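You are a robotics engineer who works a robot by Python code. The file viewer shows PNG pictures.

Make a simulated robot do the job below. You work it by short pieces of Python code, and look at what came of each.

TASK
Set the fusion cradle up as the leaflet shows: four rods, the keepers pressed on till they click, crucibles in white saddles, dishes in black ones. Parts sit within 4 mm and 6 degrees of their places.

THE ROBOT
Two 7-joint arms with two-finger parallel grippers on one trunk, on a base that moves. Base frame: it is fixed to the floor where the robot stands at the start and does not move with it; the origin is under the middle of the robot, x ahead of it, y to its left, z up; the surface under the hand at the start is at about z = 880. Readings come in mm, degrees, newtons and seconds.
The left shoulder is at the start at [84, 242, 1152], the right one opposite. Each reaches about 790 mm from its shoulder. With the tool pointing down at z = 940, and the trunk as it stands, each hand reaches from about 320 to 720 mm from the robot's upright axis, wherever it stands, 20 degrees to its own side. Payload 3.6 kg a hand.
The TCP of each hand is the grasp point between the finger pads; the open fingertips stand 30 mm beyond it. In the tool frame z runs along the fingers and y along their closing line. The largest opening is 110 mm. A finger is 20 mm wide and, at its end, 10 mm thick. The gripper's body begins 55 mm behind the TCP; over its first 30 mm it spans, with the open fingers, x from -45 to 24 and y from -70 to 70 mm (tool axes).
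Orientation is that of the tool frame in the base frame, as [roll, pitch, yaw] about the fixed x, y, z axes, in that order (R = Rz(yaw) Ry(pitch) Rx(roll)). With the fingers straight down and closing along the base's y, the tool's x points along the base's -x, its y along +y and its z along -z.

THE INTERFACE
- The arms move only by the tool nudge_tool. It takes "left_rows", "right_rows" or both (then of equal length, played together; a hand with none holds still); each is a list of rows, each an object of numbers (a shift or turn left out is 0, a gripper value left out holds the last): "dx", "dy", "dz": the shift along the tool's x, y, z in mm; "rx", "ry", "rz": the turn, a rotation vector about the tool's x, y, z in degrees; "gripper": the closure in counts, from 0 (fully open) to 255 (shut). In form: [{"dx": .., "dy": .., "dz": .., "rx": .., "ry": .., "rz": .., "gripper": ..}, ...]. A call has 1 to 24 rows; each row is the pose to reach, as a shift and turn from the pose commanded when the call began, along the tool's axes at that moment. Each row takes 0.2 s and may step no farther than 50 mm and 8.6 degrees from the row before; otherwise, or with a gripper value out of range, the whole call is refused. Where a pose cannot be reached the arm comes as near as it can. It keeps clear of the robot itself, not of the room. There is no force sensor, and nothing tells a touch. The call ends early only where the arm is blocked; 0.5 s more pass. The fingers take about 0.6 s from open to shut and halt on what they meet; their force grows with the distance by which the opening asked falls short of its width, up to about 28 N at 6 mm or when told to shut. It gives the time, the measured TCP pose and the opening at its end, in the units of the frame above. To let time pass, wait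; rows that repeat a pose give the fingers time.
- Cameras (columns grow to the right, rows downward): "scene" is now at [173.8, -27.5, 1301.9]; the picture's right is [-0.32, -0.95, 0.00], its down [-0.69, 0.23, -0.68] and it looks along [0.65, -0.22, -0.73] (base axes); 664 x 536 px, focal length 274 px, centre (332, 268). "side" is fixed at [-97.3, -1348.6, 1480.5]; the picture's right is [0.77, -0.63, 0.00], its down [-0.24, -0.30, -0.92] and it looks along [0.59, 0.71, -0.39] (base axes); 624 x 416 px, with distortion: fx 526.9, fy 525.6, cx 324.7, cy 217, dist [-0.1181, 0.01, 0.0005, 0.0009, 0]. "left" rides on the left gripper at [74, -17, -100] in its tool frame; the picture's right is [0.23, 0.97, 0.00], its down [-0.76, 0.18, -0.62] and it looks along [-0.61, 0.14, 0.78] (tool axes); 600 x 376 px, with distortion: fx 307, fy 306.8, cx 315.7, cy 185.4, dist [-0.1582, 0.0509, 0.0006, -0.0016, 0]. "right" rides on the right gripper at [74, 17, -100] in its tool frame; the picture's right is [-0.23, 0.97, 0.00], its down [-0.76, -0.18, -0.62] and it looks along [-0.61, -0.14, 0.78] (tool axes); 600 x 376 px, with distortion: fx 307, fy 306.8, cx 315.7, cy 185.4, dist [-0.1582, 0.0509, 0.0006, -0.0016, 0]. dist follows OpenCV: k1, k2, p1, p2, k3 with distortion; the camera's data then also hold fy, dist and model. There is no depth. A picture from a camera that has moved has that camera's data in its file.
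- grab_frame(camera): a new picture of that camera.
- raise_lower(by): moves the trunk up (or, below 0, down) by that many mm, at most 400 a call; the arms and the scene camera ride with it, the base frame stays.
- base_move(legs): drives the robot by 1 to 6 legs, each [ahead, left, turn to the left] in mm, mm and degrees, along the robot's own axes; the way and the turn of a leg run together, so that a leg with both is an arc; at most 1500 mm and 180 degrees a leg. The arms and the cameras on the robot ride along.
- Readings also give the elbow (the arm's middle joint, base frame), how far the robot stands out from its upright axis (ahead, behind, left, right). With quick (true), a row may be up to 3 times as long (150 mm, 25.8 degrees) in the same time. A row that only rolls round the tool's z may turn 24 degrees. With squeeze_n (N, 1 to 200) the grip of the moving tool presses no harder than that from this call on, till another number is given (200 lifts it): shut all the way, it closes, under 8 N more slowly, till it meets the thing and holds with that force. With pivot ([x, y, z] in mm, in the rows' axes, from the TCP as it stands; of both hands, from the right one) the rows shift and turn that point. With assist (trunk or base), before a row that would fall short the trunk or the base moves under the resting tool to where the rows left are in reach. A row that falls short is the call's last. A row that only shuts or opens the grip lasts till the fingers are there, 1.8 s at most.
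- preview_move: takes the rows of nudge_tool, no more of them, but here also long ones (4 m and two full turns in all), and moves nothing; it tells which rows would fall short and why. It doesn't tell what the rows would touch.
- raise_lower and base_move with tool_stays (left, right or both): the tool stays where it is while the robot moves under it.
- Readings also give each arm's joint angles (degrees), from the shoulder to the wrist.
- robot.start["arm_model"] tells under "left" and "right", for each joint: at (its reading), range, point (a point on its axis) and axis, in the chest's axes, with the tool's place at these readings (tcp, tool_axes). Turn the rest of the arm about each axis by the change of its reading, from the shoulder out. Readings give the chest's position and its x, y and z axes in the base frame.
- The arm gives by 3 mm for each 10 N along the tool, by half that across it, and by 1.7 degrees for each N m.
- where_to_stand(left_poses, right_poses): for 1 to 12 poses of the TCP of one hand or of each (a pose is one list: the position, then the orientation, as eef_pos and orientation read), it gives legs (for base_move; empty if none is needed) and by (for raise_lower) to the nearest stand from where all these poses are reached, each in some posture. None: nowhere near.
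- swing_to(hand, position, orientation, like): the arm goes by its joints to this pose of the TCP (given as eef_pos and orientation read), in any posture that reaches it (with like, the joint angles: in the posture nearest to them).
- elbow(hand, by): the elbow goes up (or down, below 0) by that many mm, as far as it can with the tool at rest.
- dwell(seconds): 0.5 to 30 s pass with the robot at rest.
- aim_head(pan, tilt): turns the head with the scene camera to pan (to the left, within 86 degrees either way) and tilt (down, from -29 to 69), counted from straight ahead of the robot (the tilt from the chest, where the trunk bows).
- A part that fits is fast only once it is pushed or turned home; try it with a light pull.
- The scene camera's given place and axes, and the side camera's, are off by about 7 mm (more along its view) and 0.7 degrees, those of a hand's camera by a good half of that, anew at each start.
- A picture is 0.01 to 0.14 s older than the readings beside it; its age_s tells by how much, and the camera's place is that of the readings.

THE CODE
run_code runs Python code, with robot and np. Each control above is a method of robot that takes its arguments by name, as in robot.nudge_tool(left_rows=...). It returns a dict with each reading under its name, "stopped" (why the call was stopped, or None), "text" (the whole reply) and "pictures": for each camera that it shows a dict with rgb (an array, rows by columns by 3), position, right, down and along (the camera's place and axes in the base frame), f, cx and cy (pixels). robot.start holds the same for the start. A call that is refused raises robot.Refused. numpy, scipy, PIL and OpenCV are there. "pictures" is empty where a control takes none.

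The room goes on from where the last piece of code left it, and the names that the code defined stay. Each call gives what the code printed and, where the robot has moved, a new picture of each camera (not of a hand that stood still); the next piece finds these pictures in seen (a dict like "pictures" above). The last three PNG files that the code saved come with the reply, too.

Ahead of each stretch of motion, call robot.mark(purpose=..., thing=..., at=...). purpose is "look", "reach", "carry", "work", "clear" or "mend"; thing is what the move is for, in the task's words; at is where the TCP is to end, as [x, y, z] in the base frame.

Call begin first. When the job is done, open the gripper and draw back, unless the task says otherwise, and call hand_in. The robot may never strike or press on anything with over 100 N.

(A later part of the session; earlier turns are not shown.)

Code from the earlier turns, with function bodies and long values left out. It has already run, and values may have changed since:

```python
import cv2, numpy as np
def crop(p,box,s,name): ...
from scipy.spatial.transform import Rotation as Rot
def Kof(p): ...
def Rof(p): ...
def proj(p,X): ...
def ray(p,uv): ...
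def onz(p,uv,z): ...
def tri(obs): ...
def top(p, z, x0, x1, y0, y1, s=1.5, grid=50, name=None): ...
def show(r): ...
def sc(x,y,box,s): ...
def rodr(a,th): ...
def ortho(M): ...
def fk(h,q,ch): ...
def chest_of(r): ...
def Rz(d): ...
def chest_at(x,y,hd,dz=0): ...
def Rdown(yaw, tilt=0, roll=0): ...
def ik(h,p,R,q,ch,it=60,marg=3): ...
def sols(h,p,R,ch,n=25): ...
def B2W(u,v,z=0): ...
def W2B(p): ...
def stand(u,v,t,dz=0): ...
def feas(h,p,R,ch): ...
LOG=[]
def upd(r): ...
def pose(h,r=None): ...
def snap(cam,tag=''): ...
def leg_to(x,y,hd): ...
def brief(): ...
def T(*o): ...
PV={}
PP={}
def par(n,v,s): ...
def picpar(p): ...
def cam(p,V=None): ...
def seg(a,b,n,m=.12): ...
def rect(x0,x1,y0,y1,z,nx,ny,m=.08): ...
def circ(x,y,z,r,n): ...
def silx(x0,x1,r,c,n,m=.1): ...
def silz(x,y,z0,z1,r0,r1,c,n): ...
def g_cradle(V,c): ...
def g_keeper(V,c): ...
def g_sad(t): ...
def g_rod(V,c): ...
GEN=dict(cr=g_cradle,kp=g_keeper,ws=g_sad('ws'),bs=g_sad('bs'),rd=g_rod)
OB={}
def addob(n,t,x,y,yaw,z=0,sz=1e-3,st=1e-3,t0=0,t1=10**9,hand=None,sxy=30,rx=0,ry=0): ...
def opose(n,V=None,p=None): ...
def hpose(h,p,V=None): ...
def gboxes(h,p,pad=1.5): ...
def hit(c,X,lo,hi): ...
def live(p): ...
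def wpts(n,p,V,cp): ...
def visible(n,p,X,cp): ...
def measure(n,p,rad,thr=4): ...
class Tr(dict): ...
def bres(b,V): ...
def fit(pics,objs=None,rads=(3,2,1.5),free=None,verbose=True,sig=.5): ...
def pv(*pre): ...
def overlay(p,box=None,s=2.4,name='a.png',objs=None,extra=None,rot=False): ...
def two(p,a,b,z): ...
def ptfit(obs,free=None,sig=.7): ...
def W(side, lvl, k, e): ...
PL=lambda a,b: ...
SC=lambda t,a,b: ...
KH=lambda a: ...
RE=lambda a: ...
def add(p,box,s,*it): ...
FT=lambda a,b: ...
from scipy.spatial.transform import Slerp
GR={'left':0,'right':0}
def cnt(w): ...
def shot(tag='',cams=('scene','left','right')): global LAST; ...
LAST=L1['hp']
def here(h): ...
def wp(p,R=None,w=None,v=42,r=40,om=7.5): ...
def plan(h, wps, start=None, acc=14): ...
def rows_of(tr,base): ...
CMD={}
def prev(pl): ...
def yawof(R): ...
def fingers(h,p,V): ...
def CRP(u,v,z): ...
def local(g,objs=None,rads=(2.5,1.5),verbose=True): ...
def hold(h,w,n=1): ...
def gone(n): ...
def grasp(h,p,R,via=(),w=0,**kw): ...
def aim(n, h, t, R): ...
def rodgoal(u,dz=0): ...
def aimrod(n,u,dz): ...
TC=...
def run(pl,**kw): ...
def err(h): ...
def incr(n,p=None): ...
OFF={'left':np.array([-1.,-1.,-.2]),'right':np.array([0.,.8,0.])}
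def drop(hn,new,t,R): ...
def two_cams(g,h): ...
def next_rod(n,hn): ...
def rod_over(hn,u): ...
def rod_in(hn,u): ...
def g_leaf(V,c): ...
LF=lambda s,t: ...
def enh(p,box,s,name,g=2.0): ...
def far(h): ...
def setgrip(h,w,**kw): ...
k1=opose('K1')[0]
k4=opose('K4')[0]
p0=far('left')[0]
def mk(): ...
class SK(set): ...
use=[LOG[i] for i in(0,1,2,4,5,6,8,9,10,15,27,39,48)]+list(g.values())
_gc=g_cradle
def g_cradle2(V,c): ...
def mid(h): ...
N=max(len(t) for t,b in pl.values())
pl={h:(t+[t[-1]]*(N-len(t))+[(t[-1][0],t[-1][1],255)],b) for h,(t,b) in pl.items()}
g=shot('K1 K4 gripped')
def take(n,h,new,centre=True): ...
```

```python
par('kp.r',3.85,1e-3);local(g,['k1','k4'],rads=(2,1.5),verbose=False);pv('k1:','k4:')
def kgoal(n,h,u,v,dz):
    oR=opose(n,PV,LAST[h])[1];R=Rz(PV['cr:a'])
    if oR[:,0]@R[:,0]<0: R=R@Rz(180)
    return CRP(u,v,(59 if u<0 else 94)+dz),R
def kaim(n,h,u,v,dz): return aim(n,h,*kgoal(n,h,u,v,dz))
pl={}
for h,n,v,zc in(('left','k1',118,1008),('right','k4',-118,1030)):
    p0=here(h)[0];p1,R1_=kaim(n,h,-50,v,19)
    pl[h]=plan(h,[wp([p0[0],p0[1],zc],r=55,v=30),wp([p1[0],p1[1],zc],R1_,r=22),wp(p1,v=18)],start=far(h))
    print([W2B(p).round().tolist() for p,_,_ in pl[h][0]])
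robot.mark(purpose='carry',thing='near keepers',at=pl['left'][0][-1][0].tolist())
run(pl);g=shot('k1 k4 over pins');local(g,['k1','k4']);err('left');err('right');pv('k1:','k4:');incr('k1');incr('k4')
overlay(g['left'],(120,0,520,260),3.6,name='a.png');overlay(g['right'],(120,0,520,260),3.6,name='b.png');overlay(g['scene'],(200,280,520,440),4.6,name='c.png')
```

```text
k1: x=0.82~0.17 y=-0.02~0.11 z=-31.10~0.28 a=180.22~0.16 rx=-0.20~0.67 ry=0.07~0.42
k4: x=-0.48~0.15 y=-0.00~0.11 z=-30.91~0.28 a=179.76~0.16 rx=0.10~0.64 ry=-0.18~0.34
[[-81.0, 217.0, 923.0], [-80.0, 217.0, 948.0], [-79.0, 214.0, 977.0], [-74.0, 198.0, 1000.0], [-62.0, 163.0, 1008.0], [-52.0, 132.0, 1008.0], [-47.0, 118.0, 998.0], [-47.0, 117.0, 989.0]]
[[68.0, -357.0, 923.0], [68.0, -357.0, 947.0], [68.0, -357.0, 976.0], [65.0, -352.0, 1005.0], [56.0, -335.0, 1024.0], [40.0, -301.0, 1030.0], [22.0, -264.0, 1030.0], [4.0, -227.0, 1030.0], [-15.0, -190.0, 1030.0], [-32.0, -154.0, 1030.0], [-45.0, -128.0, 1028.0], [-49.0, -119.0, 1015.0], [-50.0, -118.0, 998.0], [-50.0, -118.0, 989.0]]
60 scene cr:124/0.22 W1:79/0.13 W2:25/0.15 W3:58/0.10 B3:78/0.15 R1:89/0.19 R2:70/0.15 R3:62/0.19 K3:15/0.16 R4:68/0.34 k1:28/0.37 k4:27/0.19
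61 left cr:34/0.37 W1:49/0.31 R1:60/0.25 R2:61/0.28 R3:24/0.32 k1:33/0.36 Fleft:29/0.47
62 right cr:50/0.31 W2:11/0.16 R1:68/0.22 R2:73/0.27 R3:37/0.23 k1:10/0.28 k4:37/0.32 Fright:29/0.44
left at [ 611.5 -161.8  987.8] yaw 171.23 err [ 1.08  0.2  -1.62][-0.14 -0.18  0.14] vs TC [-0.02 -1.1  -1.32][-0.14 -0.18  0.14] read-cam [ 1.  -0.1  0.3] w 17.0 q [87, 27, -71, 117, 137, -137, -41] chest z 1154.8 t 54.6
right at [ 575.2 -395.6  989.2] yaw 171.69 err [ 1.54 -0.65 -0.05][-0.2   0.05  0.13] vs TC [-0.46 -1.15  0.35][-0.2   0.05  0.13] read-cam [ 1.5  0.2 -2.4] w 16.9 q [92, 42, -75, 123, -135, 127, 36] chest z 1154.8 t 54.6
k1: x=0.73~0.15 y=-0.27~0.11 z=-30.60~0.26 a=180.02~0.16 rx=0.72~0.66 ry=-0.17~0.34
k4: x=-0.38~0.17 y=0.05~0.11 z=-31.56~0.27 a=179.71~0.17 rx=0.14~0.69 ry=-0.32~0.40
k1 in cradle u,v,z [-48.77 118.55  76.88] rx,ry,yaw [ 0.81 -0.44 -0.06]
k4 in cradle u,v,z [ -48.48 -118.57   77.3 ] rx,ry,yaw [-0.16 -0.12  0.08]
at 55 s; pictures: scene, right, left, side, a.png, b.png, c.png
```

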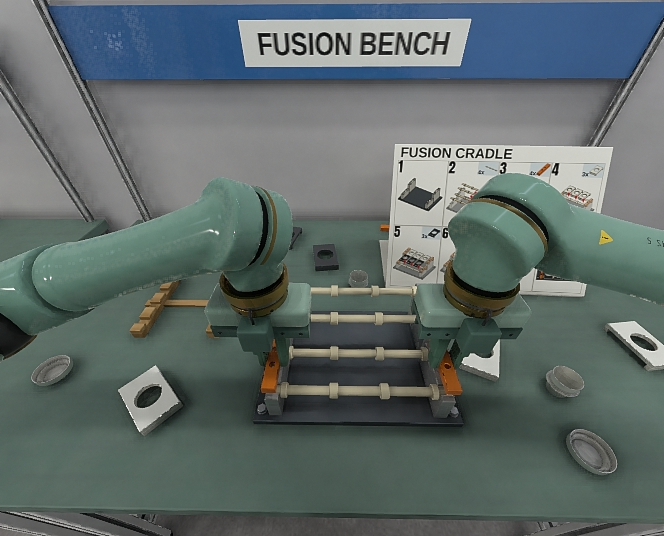

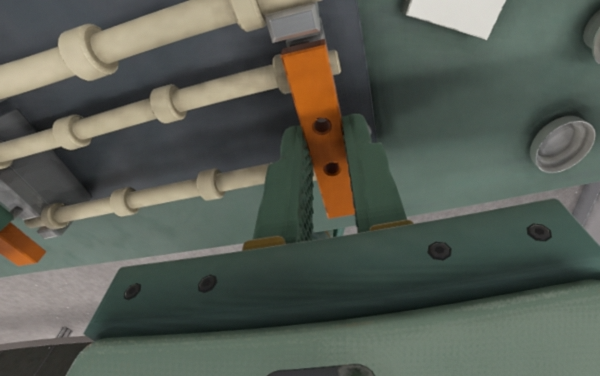

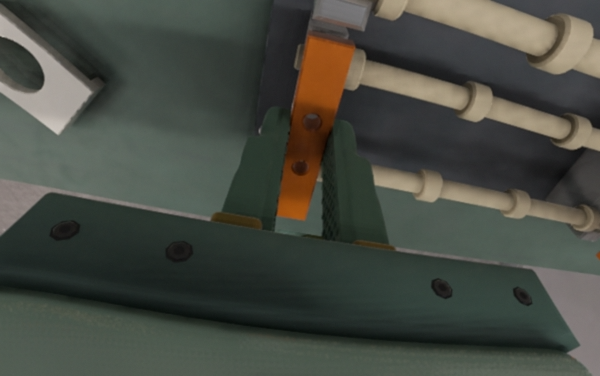

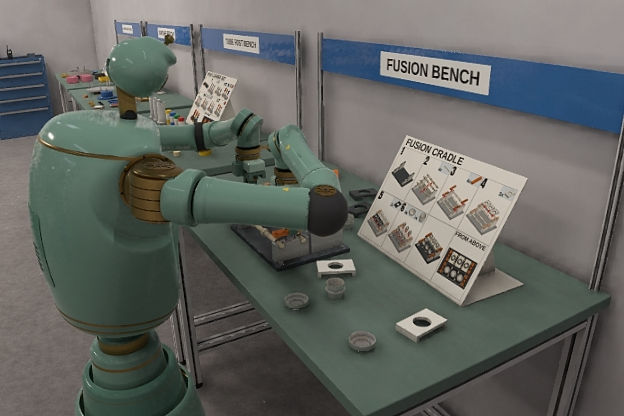

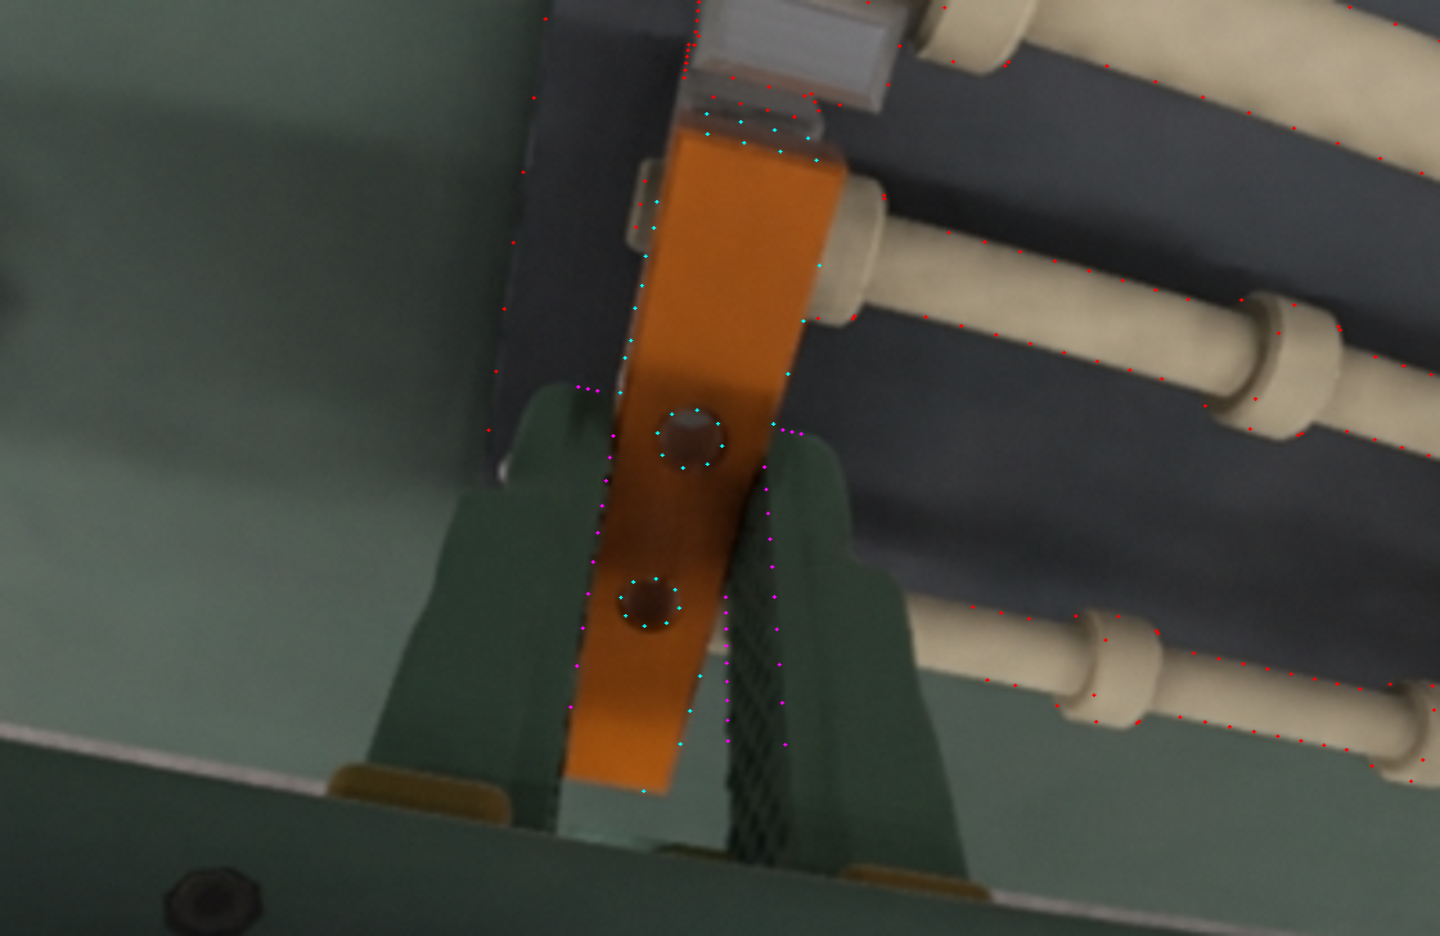

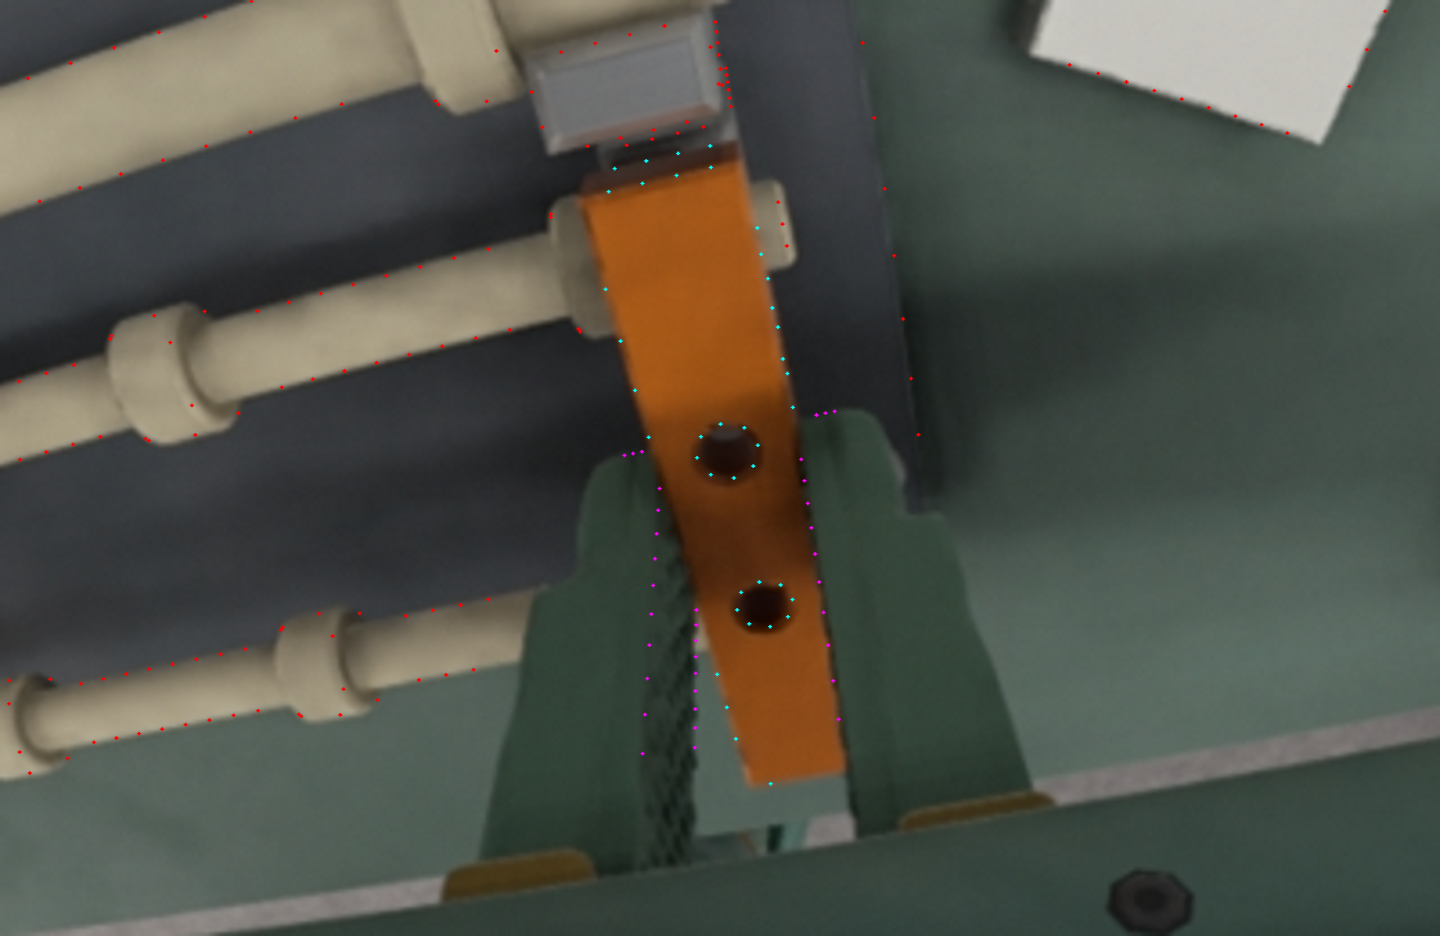

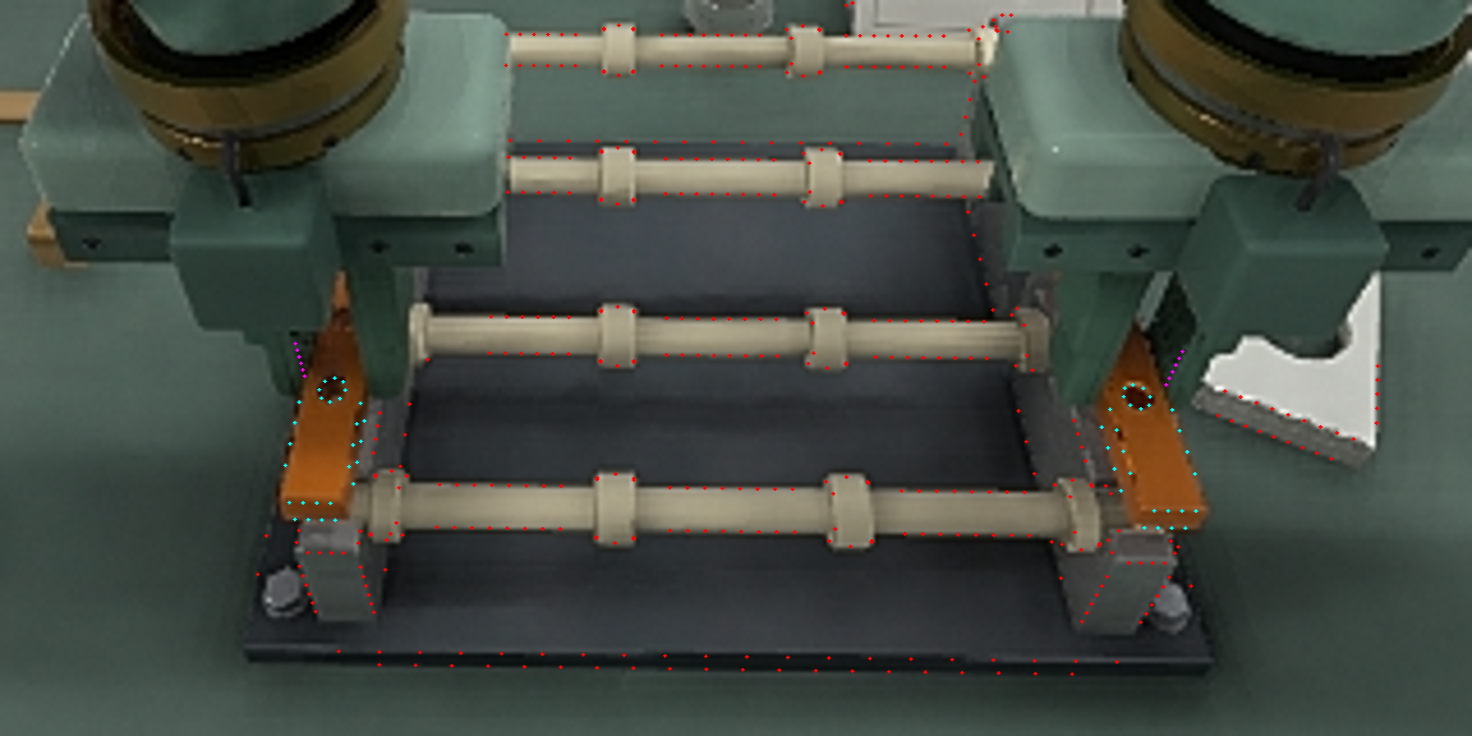

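```python
for n in('k1','k4'): par(n+':rx',0,1e-3)
local(g,['k1','k4'],rads=(1.5,),verbose=False)
OFF['left']=np.array([-1.,-1.15,-.1]);OFF['right']=np.array([-1.6,-1.2,.25])
def near(h):
    p,R=here(h);return (.25*p+.75*far(h)[0],Slerp([0,1],Rot.from_matrix([R,far(h)[1]]))(.4).as_matrix())
pl={};GO={}
for h,n,v in(('left','k1',118),('right','k4',-118)):
    p1,R1_=kaim(n,h,-50,v,0);GO[h]=(p1,R1_)
    pl[h]=plan(h,[wp(p1+[0,0,14.5],R1_,v=4,r=1),wp(p1+[0,0,2.5],v=4)],start=near(h))
robot.mark(purpose='carry',thing='near keepers',at=GO['left'][0].tolist())
run(pl);g=shot('k1 k4 on pins');local(g,['k1','k4']);err('left');err('right');pv('k1:','k4:');incr('k1');incr('k4')
overlay(g['left'],(220,0,420,240),4,name='a.png');overlay(g['right'],(220,0,420,240),4,name='b.png');overlay(g['scene'],(200,280,520,440),4.6,name='c.png')
```

```text
63 scene cr:103/0.24 W1:79/0.11 W2:18/0.12 W3:39/0.07 B3:78/0.15 R1:88/0.20 R2:62/0.20 R3:55/0.23 K3:14/0.22 R4:69/0.36 k1:26/0.18 k4:28/0.23
64 left cr:25/0.47 W1:39/0.31 R1:49/0.31 R2:20/0.79 k1:32/0.37 Fleft:25/0.53
65 right cr:28/0.20 W2:11/0.18 R1:57/0.22 R2:66/0.29 R3:31/0.33 k1:9/0.13 k4:33/0.27 Fright:30/0.44
left at [ 610.9 -162.9  974.3] yaw 171.29 err [ 0.51 -0.76  1.93][0.14 0.05 0.07] vs TC [-0.22 -1.93  1.53][ 0.06 -0.06  0.15] read-cam [ 1.1  0.8 -1.8] w 17.0 q [84, 26, -70, 117, 135, -138, -41] chest z 1154.9 t 56.0
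right at [ 574.1 -394.5  974.6] yaw 171.55 err [0.32 0.54 1.11][-0.1  -0.11 -0.07] vs TC [-1.01 -0.69  1.39][-0.23 -0.08  0.  ] read-cam [ 1.   0.1 -0.8] w 16.9 q [90, 42, -76, 124, -136, 125, 37] chest z 1154.9 t 56.0
k1: x=1.34~0.17 y=-0.21~0.08 z=-31.36~0.25 a=179.76~0.18 ry=0.40~0.38
k4: x=-0.37~0.19 y=-0.01~0.08 z=-31.60~0.27 a=179.79~0.17 ry=-0.26~0.41
k1 in cradle u,v,z [-50.07 117.36  62.62] rx,ry,yaw [ 0.13  0.74 -0.26]
k4 in cradle u,v,z [ -49.7  -117.43   62.65] rx,ry,yaw [-0.09 -0.07  0.02]
at 56 s; pictures: scene, right, left, side, a.png, b.png, c.png
```

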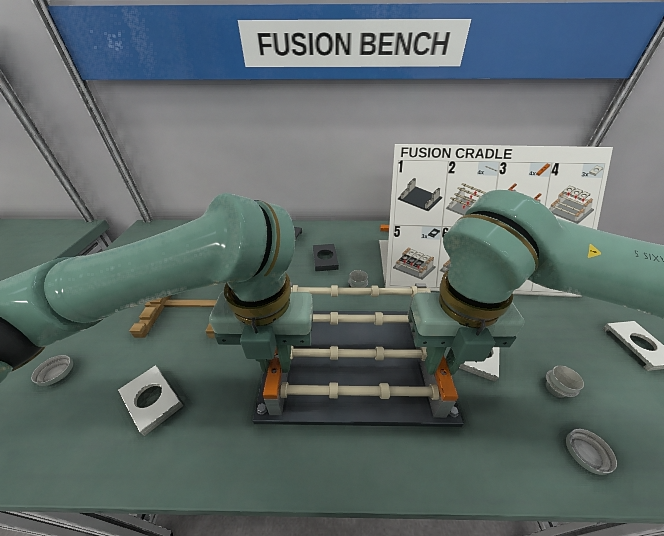

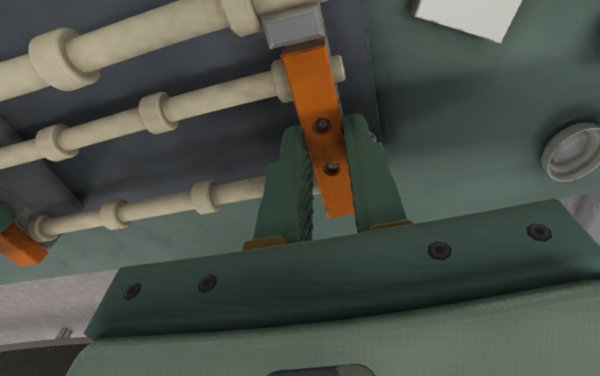

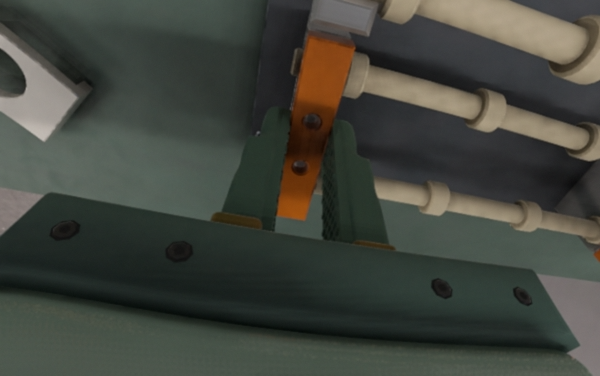

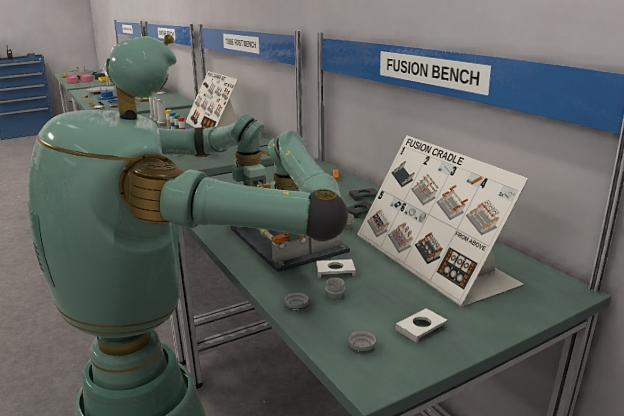

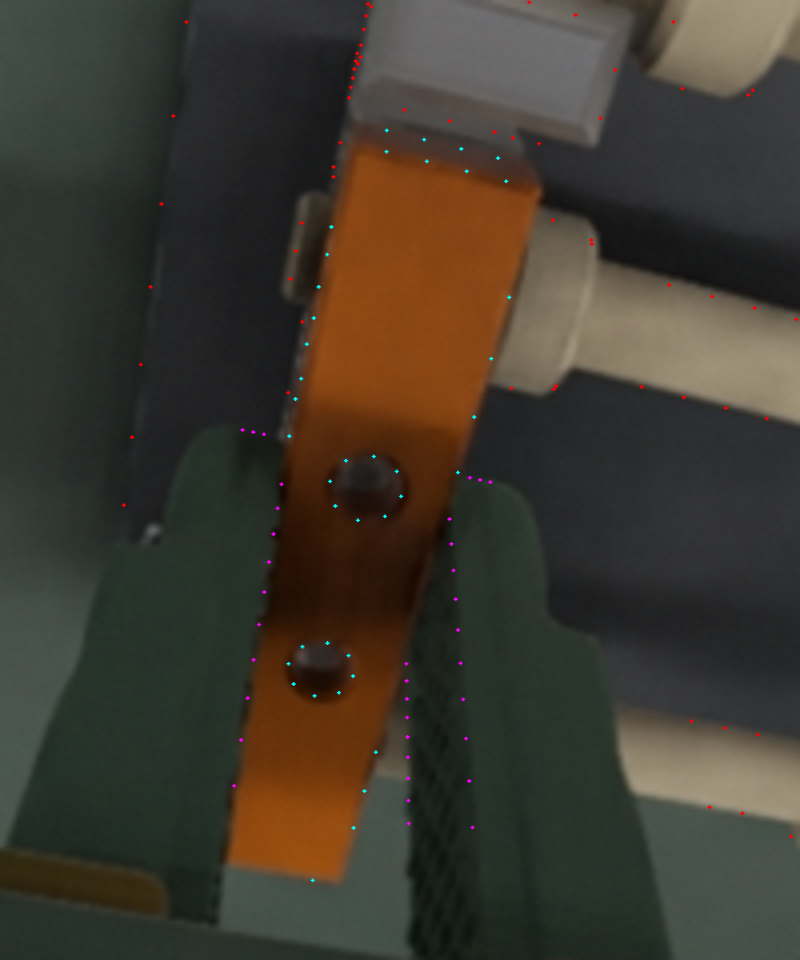

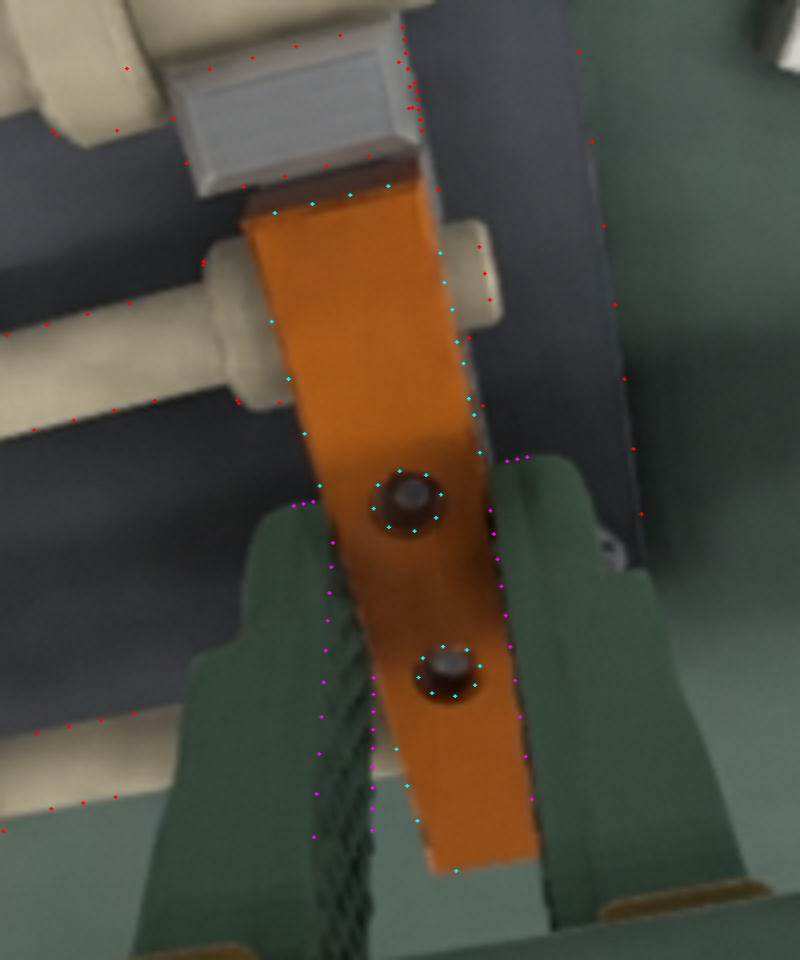

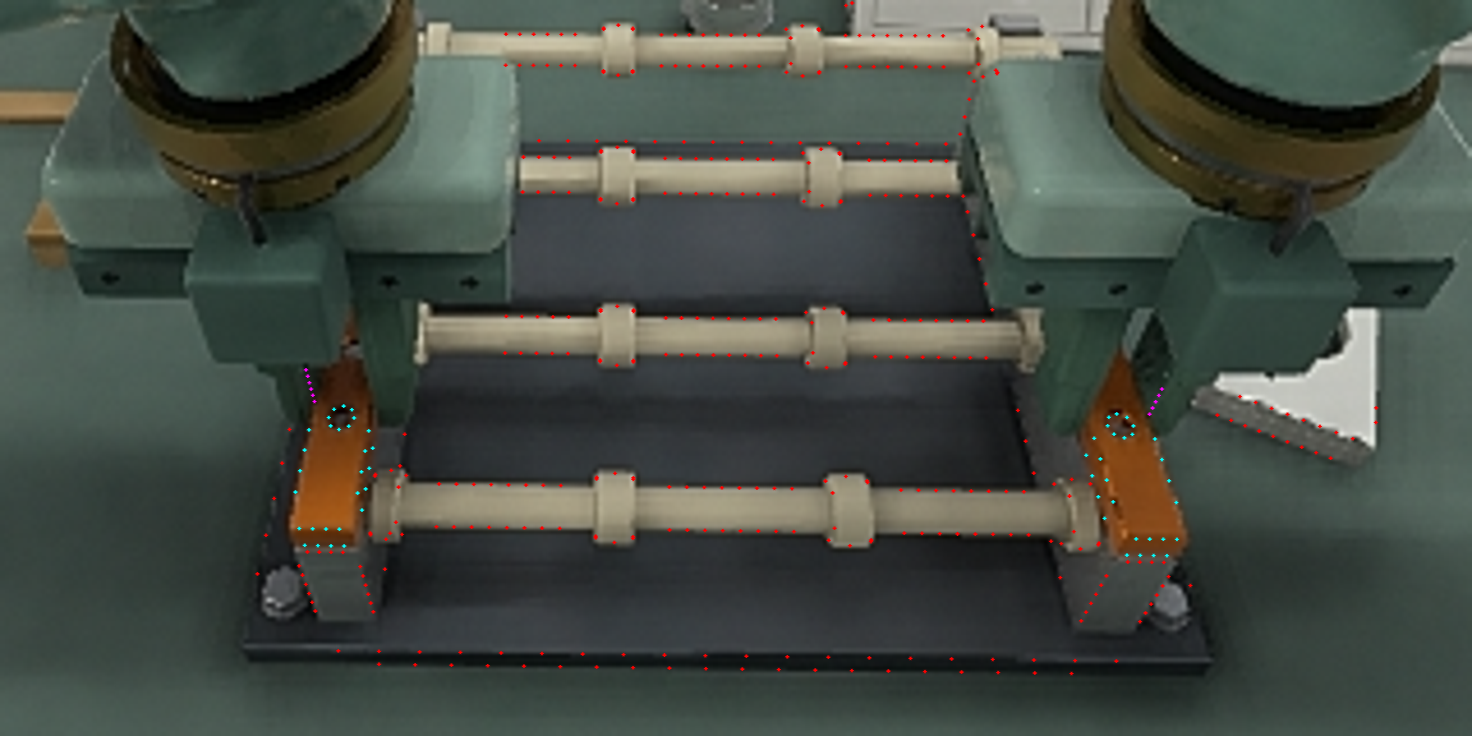

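```python
def zmove(hs,z,v=3,extra=0,**kw):
    pl={}
    for h in hs:
        b=CMD[h];t=GO[h][0]+[0,0,z];n=max(1,int(np.ceil(np.linalg.norm(t-b[0])/v)))
        pl[h]=([(b[0]+(t-b[0])*(i+1)/n,b[1],GR[h]) for i in range(n)]+[(t,b[1],GR[h])]*extra,b)
    return run(pl,**kw)
robot.mark(purpose='work',thing='near keepers',at=GO['left'][0].tolist())
zmove(('left','right'),-8);g=shot('k1 k4 pressed');local(g,['k1','k4'],rads=(3,2,1.5));err('left');err('right');pv('k1:','k4:');incr('k1');incr('k4')
overlay(g['left'],(220,0,420,240),4,name='a.png');overlay(g['right'],(220,0,420,240),4,name='b.png');overlay(g['scene'],(200,280,520,440),4.6,name='c.png')
```

```text
66 scene cr:104/0.18 W1:78/0.15 W2:17/0.09 W3:35/0.07 B3:78/0.15 R1:87/0.18 R2:62/0.17 R3:57/0.19 K3:15/0.39 R4:70/0.37 k1:27/0.30 k4:28/0.34
67 left cr:21/0.55 W1:38/0.29 R1:56/0.28 R2:55/0.37 R3:19/0.22 k1:39/0.58 Fleft:28/0.62
68 right cr:32/0.31 W2:12/0.05 R1:60/0.16 R2:67/0.30 R3:29/0.46 k1:9/0.25 k4:30/0.39 Fright:29/0.39
left at [ 610.1 -161.9  972. ] yaw 171.34 err [-0.3   0.26 10.1 ][-0.14 -0.8   0.12] vs TC [-1.   -0.92  9.7 ][-0.22 -0.91  0.2 ] read-cam [ 0.5 -0.3 -1.6] w 17.1 q [84, 27, -70, 118, 134, -138, -41] chest z 1153.8 t 57.1
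right at [ 573.5 -394.9  973. ] yaw 171.58 err [-0.33  0.06 10.07][-0.   -0.66 -0.04] vs TC [-1.66 -1.19 10.35][-0.12 -0.63  0.03] read-cam [ 0.7 -1.1 -1.2] w 17.0 q [90, 42, -76, 124, -136, 124, 38] chest z 1153.8 t 57.1
k1: x=0.86~0.16 y=-0.14~0.08 z=-30.48~0.26 a=179.82~0.16 ry=0.69~0.37
k4: x=-0.61~0.19 y=0.02~0.09 z=-31.17~0.27 a=179.70~0.18 ry=-0.19~0.44
k1 in cradle u,v,z [-50.06 118.11  61.15] rx,ry,yaw [-0.02  0.15 -0.15]
k4 in cradle u,v,z [ -49.74 -117.93   61.54] rx,ry,yaw [ 0.1  -0.52 -0.04]
at 57 s; pictures: scene, side, a.png, b.png, c.png
```

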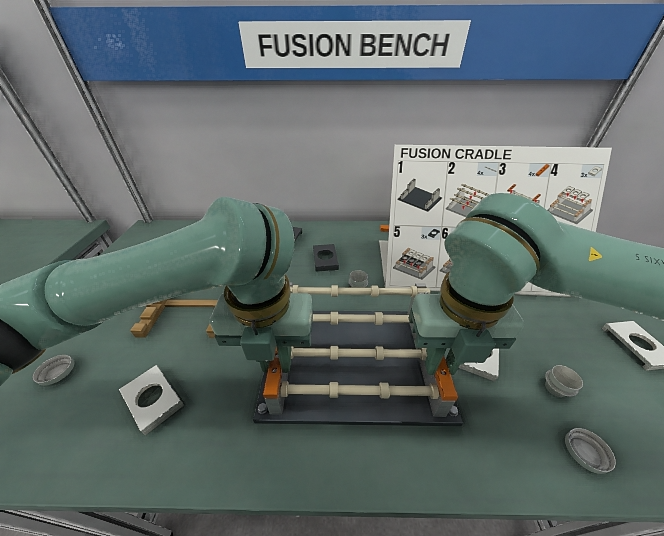

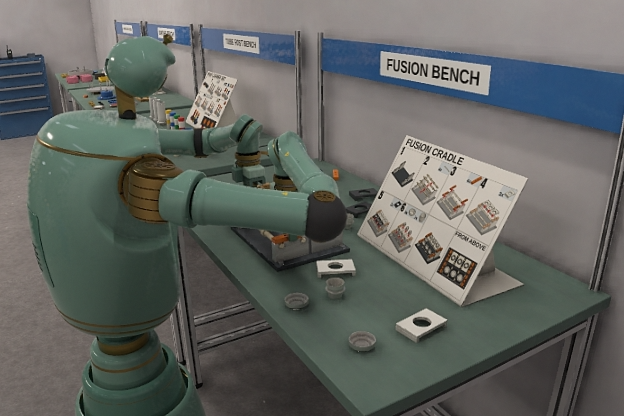

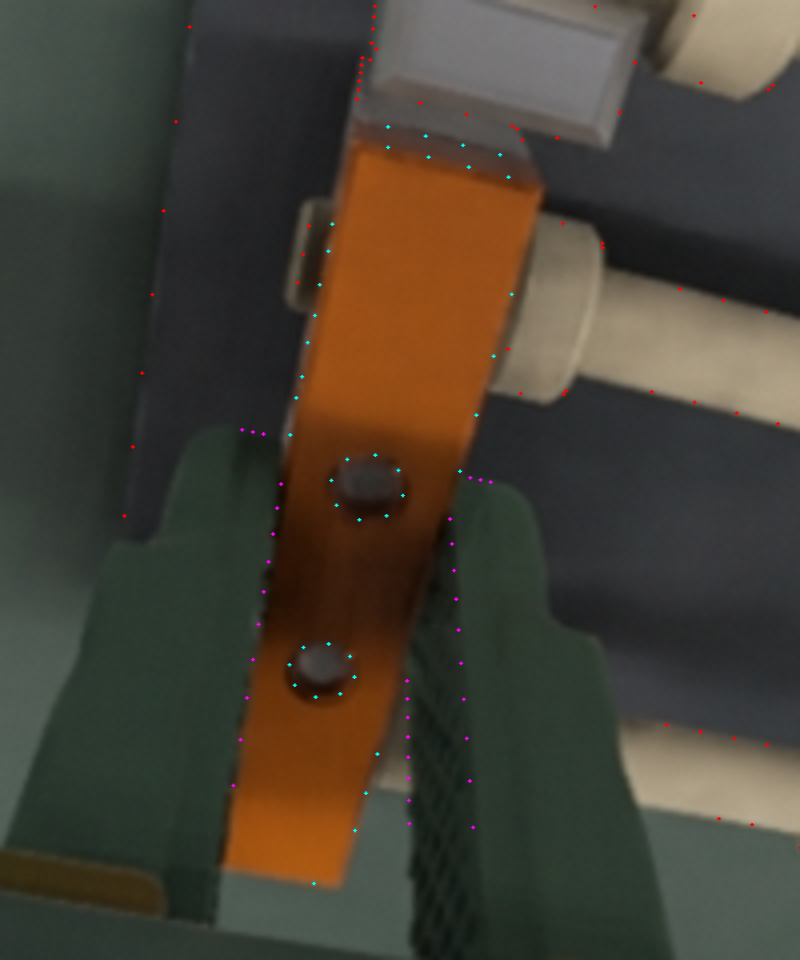

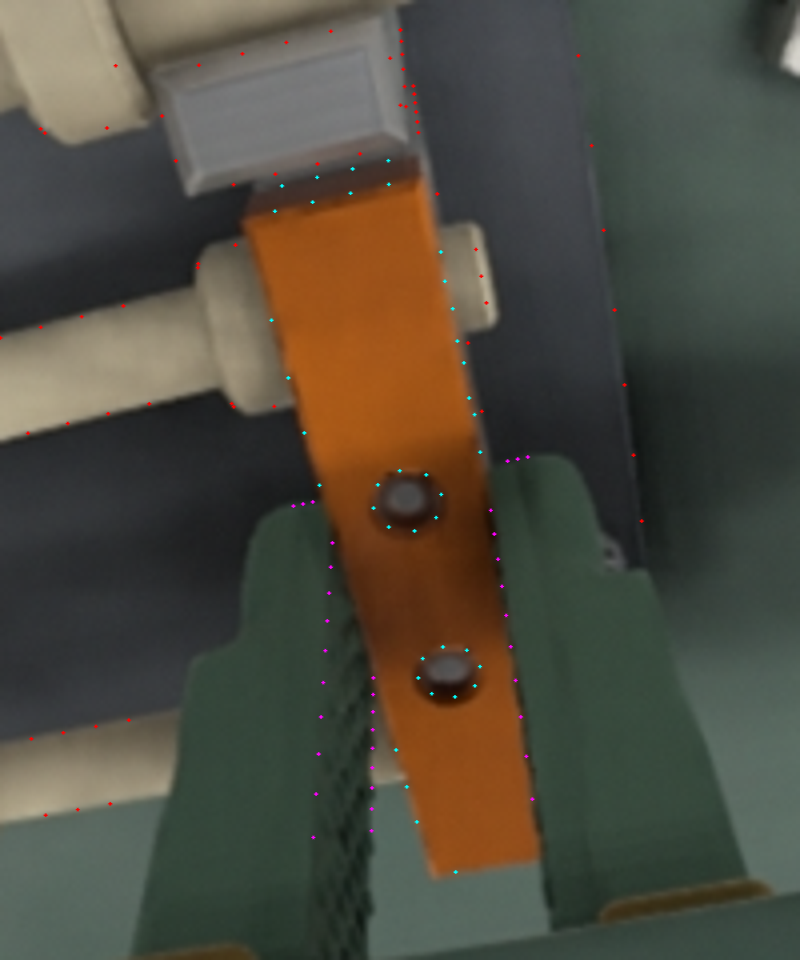

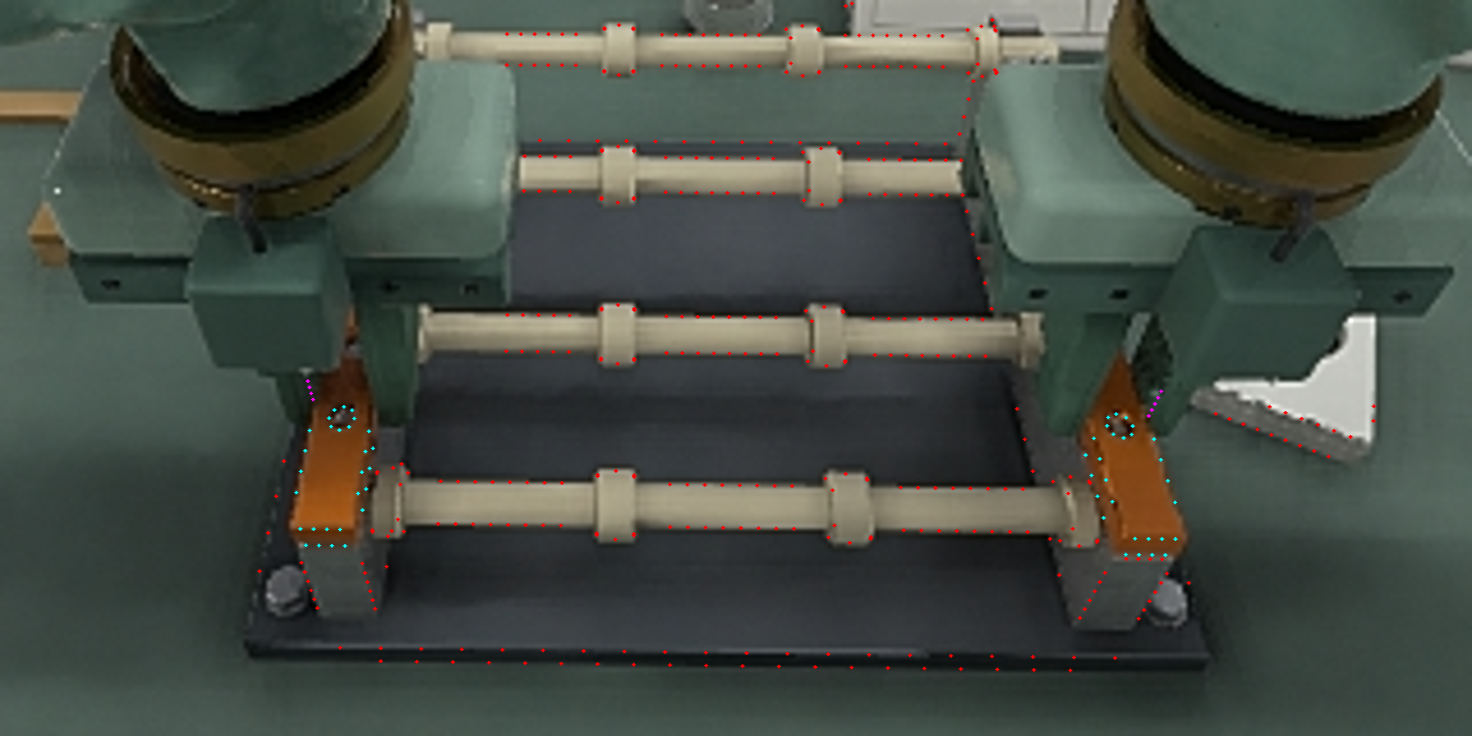

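```python
robot.mark(purpose='work',thing='near keepers',at=GO['left'][0].tolist())
zmove(('left','right'),-12.5,v=2.3);g=shot('k1 k4 pressed 2');local(g,['k1','k4'],rads=(3,2,1.5));err('left');err('right');pv('k1:','k4:');incr('k1');incr('k4')
overlay(g['left'],(220,0,420,240),4,name='a.png');overlay(g['right'],(220,0,420,240),4,name='b.png');overlay(g['scene'],(200,280,520,440),4.6,name='c.png')
```

```text
69 scene cr:101/0.21 W1:79/0.15 W2:16/0.11 W3:36/0.09 B3:78/0.17 R1:88/0.16 R2:62/0.15 R3:58/0.25 K3:14/0.35 R4:72/0.45 k1:26/0.21 k4:28/0.34
70 left cr:21/0.55 W1:36/0.35 R1:57/0.25 R2:55/0.36 R3:17/0.21 k1:37/0.48 Fleft:22/0.61
71 right cr:31/0.34 W2:11/0.11 R1:58/0.12 R2:66/0.30 R3:27/0.40 k1:9/0.27 k4:28/0.21 Fright:25/0.51
left at [ 610.  -162.   970.9] yaw 171.32 err [-0.42  0.17 13.55][-0.07 -0.73  0.1 ] vs TC [-1.11 -1.02 13.15][-0.15 -0.84  0.18] read-cam [ 1.   0.3 -0.5] w 17.1 q [83, 26, -70, 117, 134, -138, -41] chest z 1155.2 t 57.8
right at [ 573.2 -394.9  970.7] yaw 171.51 err [-0.58  0.08 12.2 ][-0.12 -0.67 -0.11] vs TC [-1.91 -1.17 12.48][-0.25 -0.64 -0.03] read-cam [ 0.6  0.1 -0.8] w 17.4 q [90, 42, -76, 124, -137, 124, 38] chest z 1155.2 t 57.8
k1: x=0.64~0.16 y=-0.15~0.08 z=-29.68~0.25 a=179.76~0.17 ry=1.12~0.37
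k4: x=-0.72~0.26 y=-0.14~0.09 z=-29.61~0.28 a=179.70~0.17 ry=-0.27~0.63
k1 in cradle u,v,z [-50.   118.04  60.91] rx,ry,yaw [ 0.05  0.65 -0.22]
k4 in cradle u,v,z [ -49.87 -117.85   60.73] rx,ry,yaw [-0.02 -0.64 -0.1 ]
at 58 s; pictures: scene, side, a.png, b.png, c.png
```

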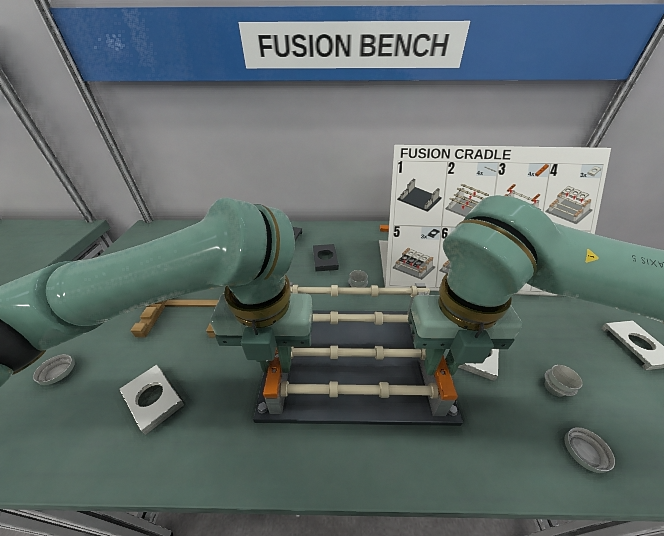

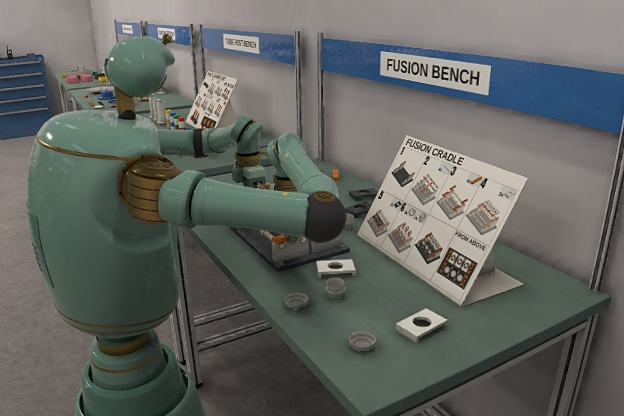

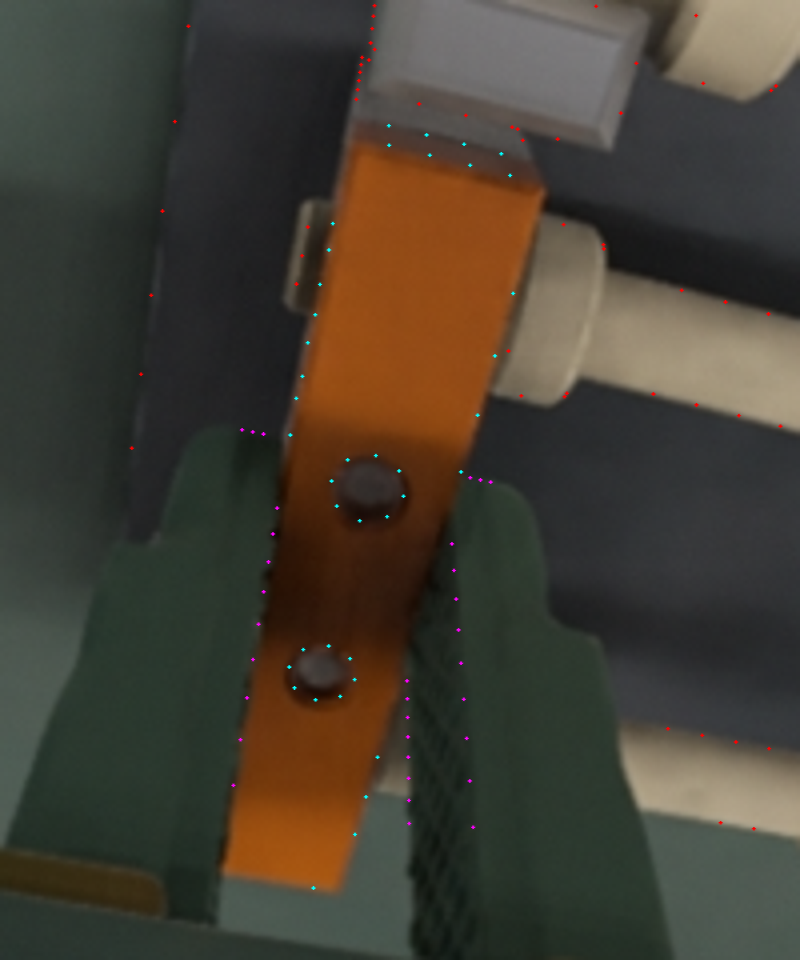

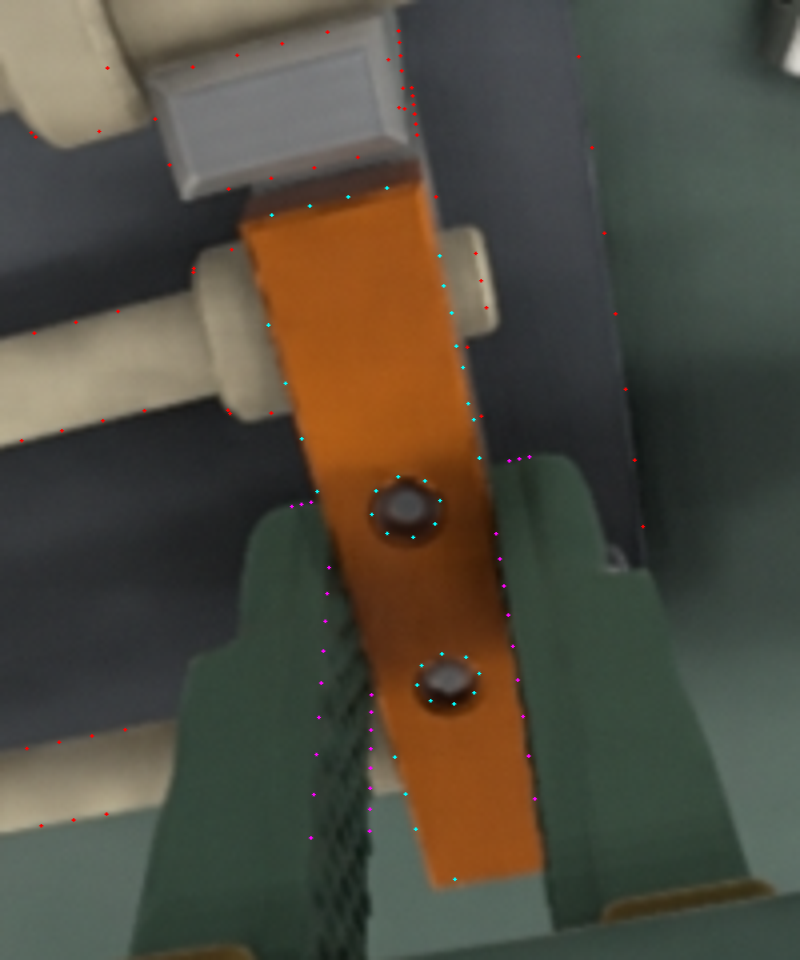

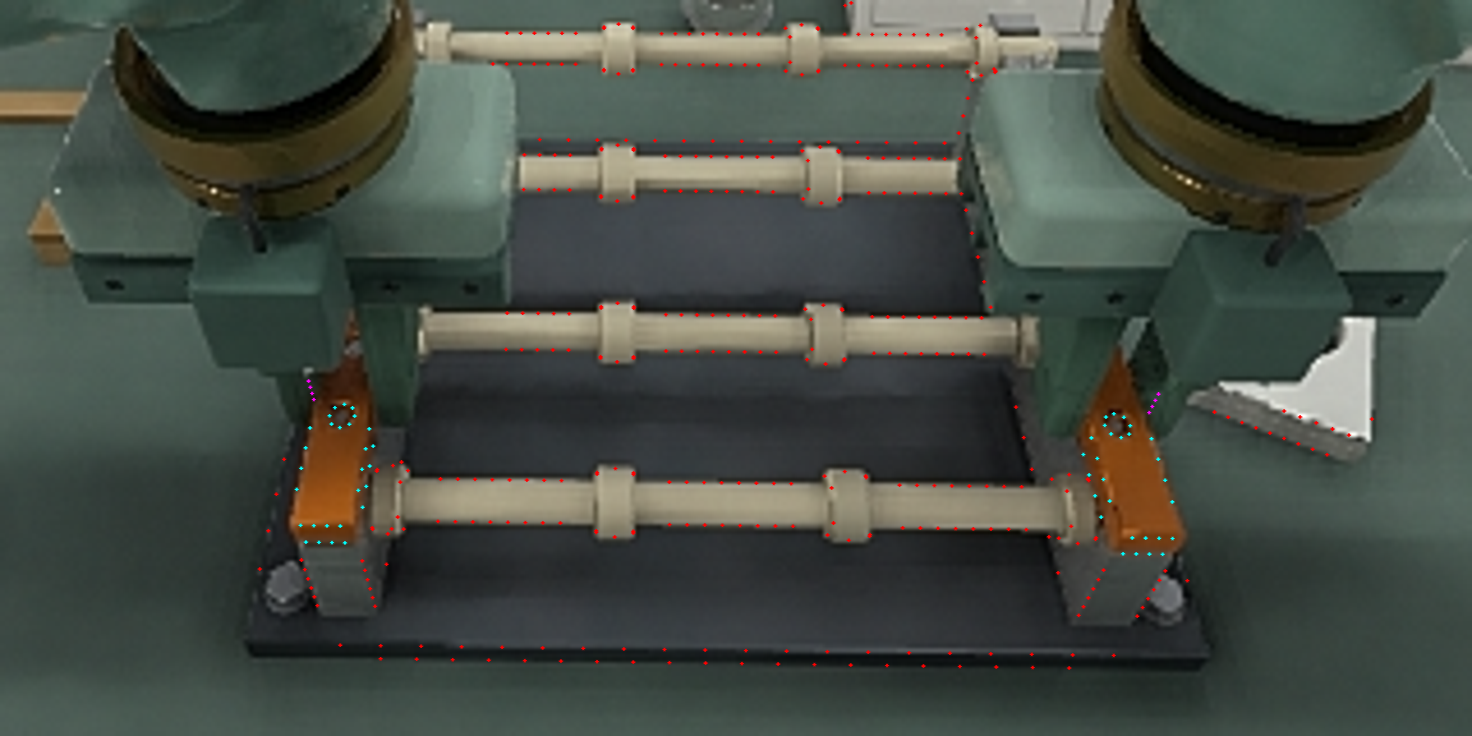

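```python
for h in('left','right'): GO[h]=(np.r_[GO[h][0][:2],here(h)[0][2]+.3],GO[h][1])
robot.mark(purpose='work',thing='near keepers',at=(GO['left'][0]+[0,0,2.6]).tolist())
zmove(('left','right'),2.6,v=4);g=shot('k1 k4 pulled');local(g,['k1','k4'],rads=(3,2,1.5));err('left');err('right');pv('k1:','k4:');incr('k1');incr('k4')
overlay(g['left'],(220,0,420,240),4,name='a.png');overlay(g['right'],(220,0,420,240),4,name='b.png')
```

```text
72 scene cr:105/0.18 W1:79/0.12 W2:19/0.13 W3:38/0.08 B3:78/0.15 R1:87/0.18 R2:63/0.19 R3:58/0.19 K3:15/0.19 R4:73/0.35 k1:26/0.26 k4:27/0.09
73 left cr:22/0.44 W1:39/0.35 R1:55/0.20 R2:53/0.35 R3:20/0.16 k1:36/0.51 Fleft:23/0.63
74 right cr:35/0.40 W2:11/0.07 R1:60/0.16 R2:68/0.25 R3:28/0.30 k1:10/0.20 k4:32/0.30 Fright:26/0.29
left at [ 610.  -162.1  973.8] yaw 171.20 err [-0.49 -0.01 -0.05][ 0.19 -0.01 -0.03] vs TC [-1.21 -1.17 -0.45][ 0.11 -0.12  0.06] read-cam [ 0.  -0.6 -0.6] w 16.8 q [85, 27, -70, 118, 135, -137, -41] chest z 1154.4 t 59.9
right at [ 574.2 -395.2  974.7] yaw 171.66 err [ 0.39 -0.21  1.14][ 0.13 -0.06  0.04] vs TC [-0.94 -1.44  1.41][ 0.01 -0.03  0.11] read-cam [ 1.7  0.1 -0.2] w 17.2 q [90, 42, -76, 124, -136, 125, 37] chest z 1154.4 t 59.9
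k1: x=0.85~0.16 y=-0.19~0.08 z=-29.52~0.26 a=179.87~0.16 ry=0.85~0.37
k4: x=-0.29~0.20 y=-0.12~0.08 z=-29.76~0.26 a=179.81~0.16 ry=0.53~0.48
k1 in cradle u,v,z [-50.64 117.97  63.92] rx,ry,yaw [ 0.19  1.14 -0.24]
k4 in cradle u,v,z [ -49.64 -117.93   64.62] rx,ry,yaw [0.14 0.81 0.16]
at 60 s; pictures: scene, right, side, a.png, b.png
```

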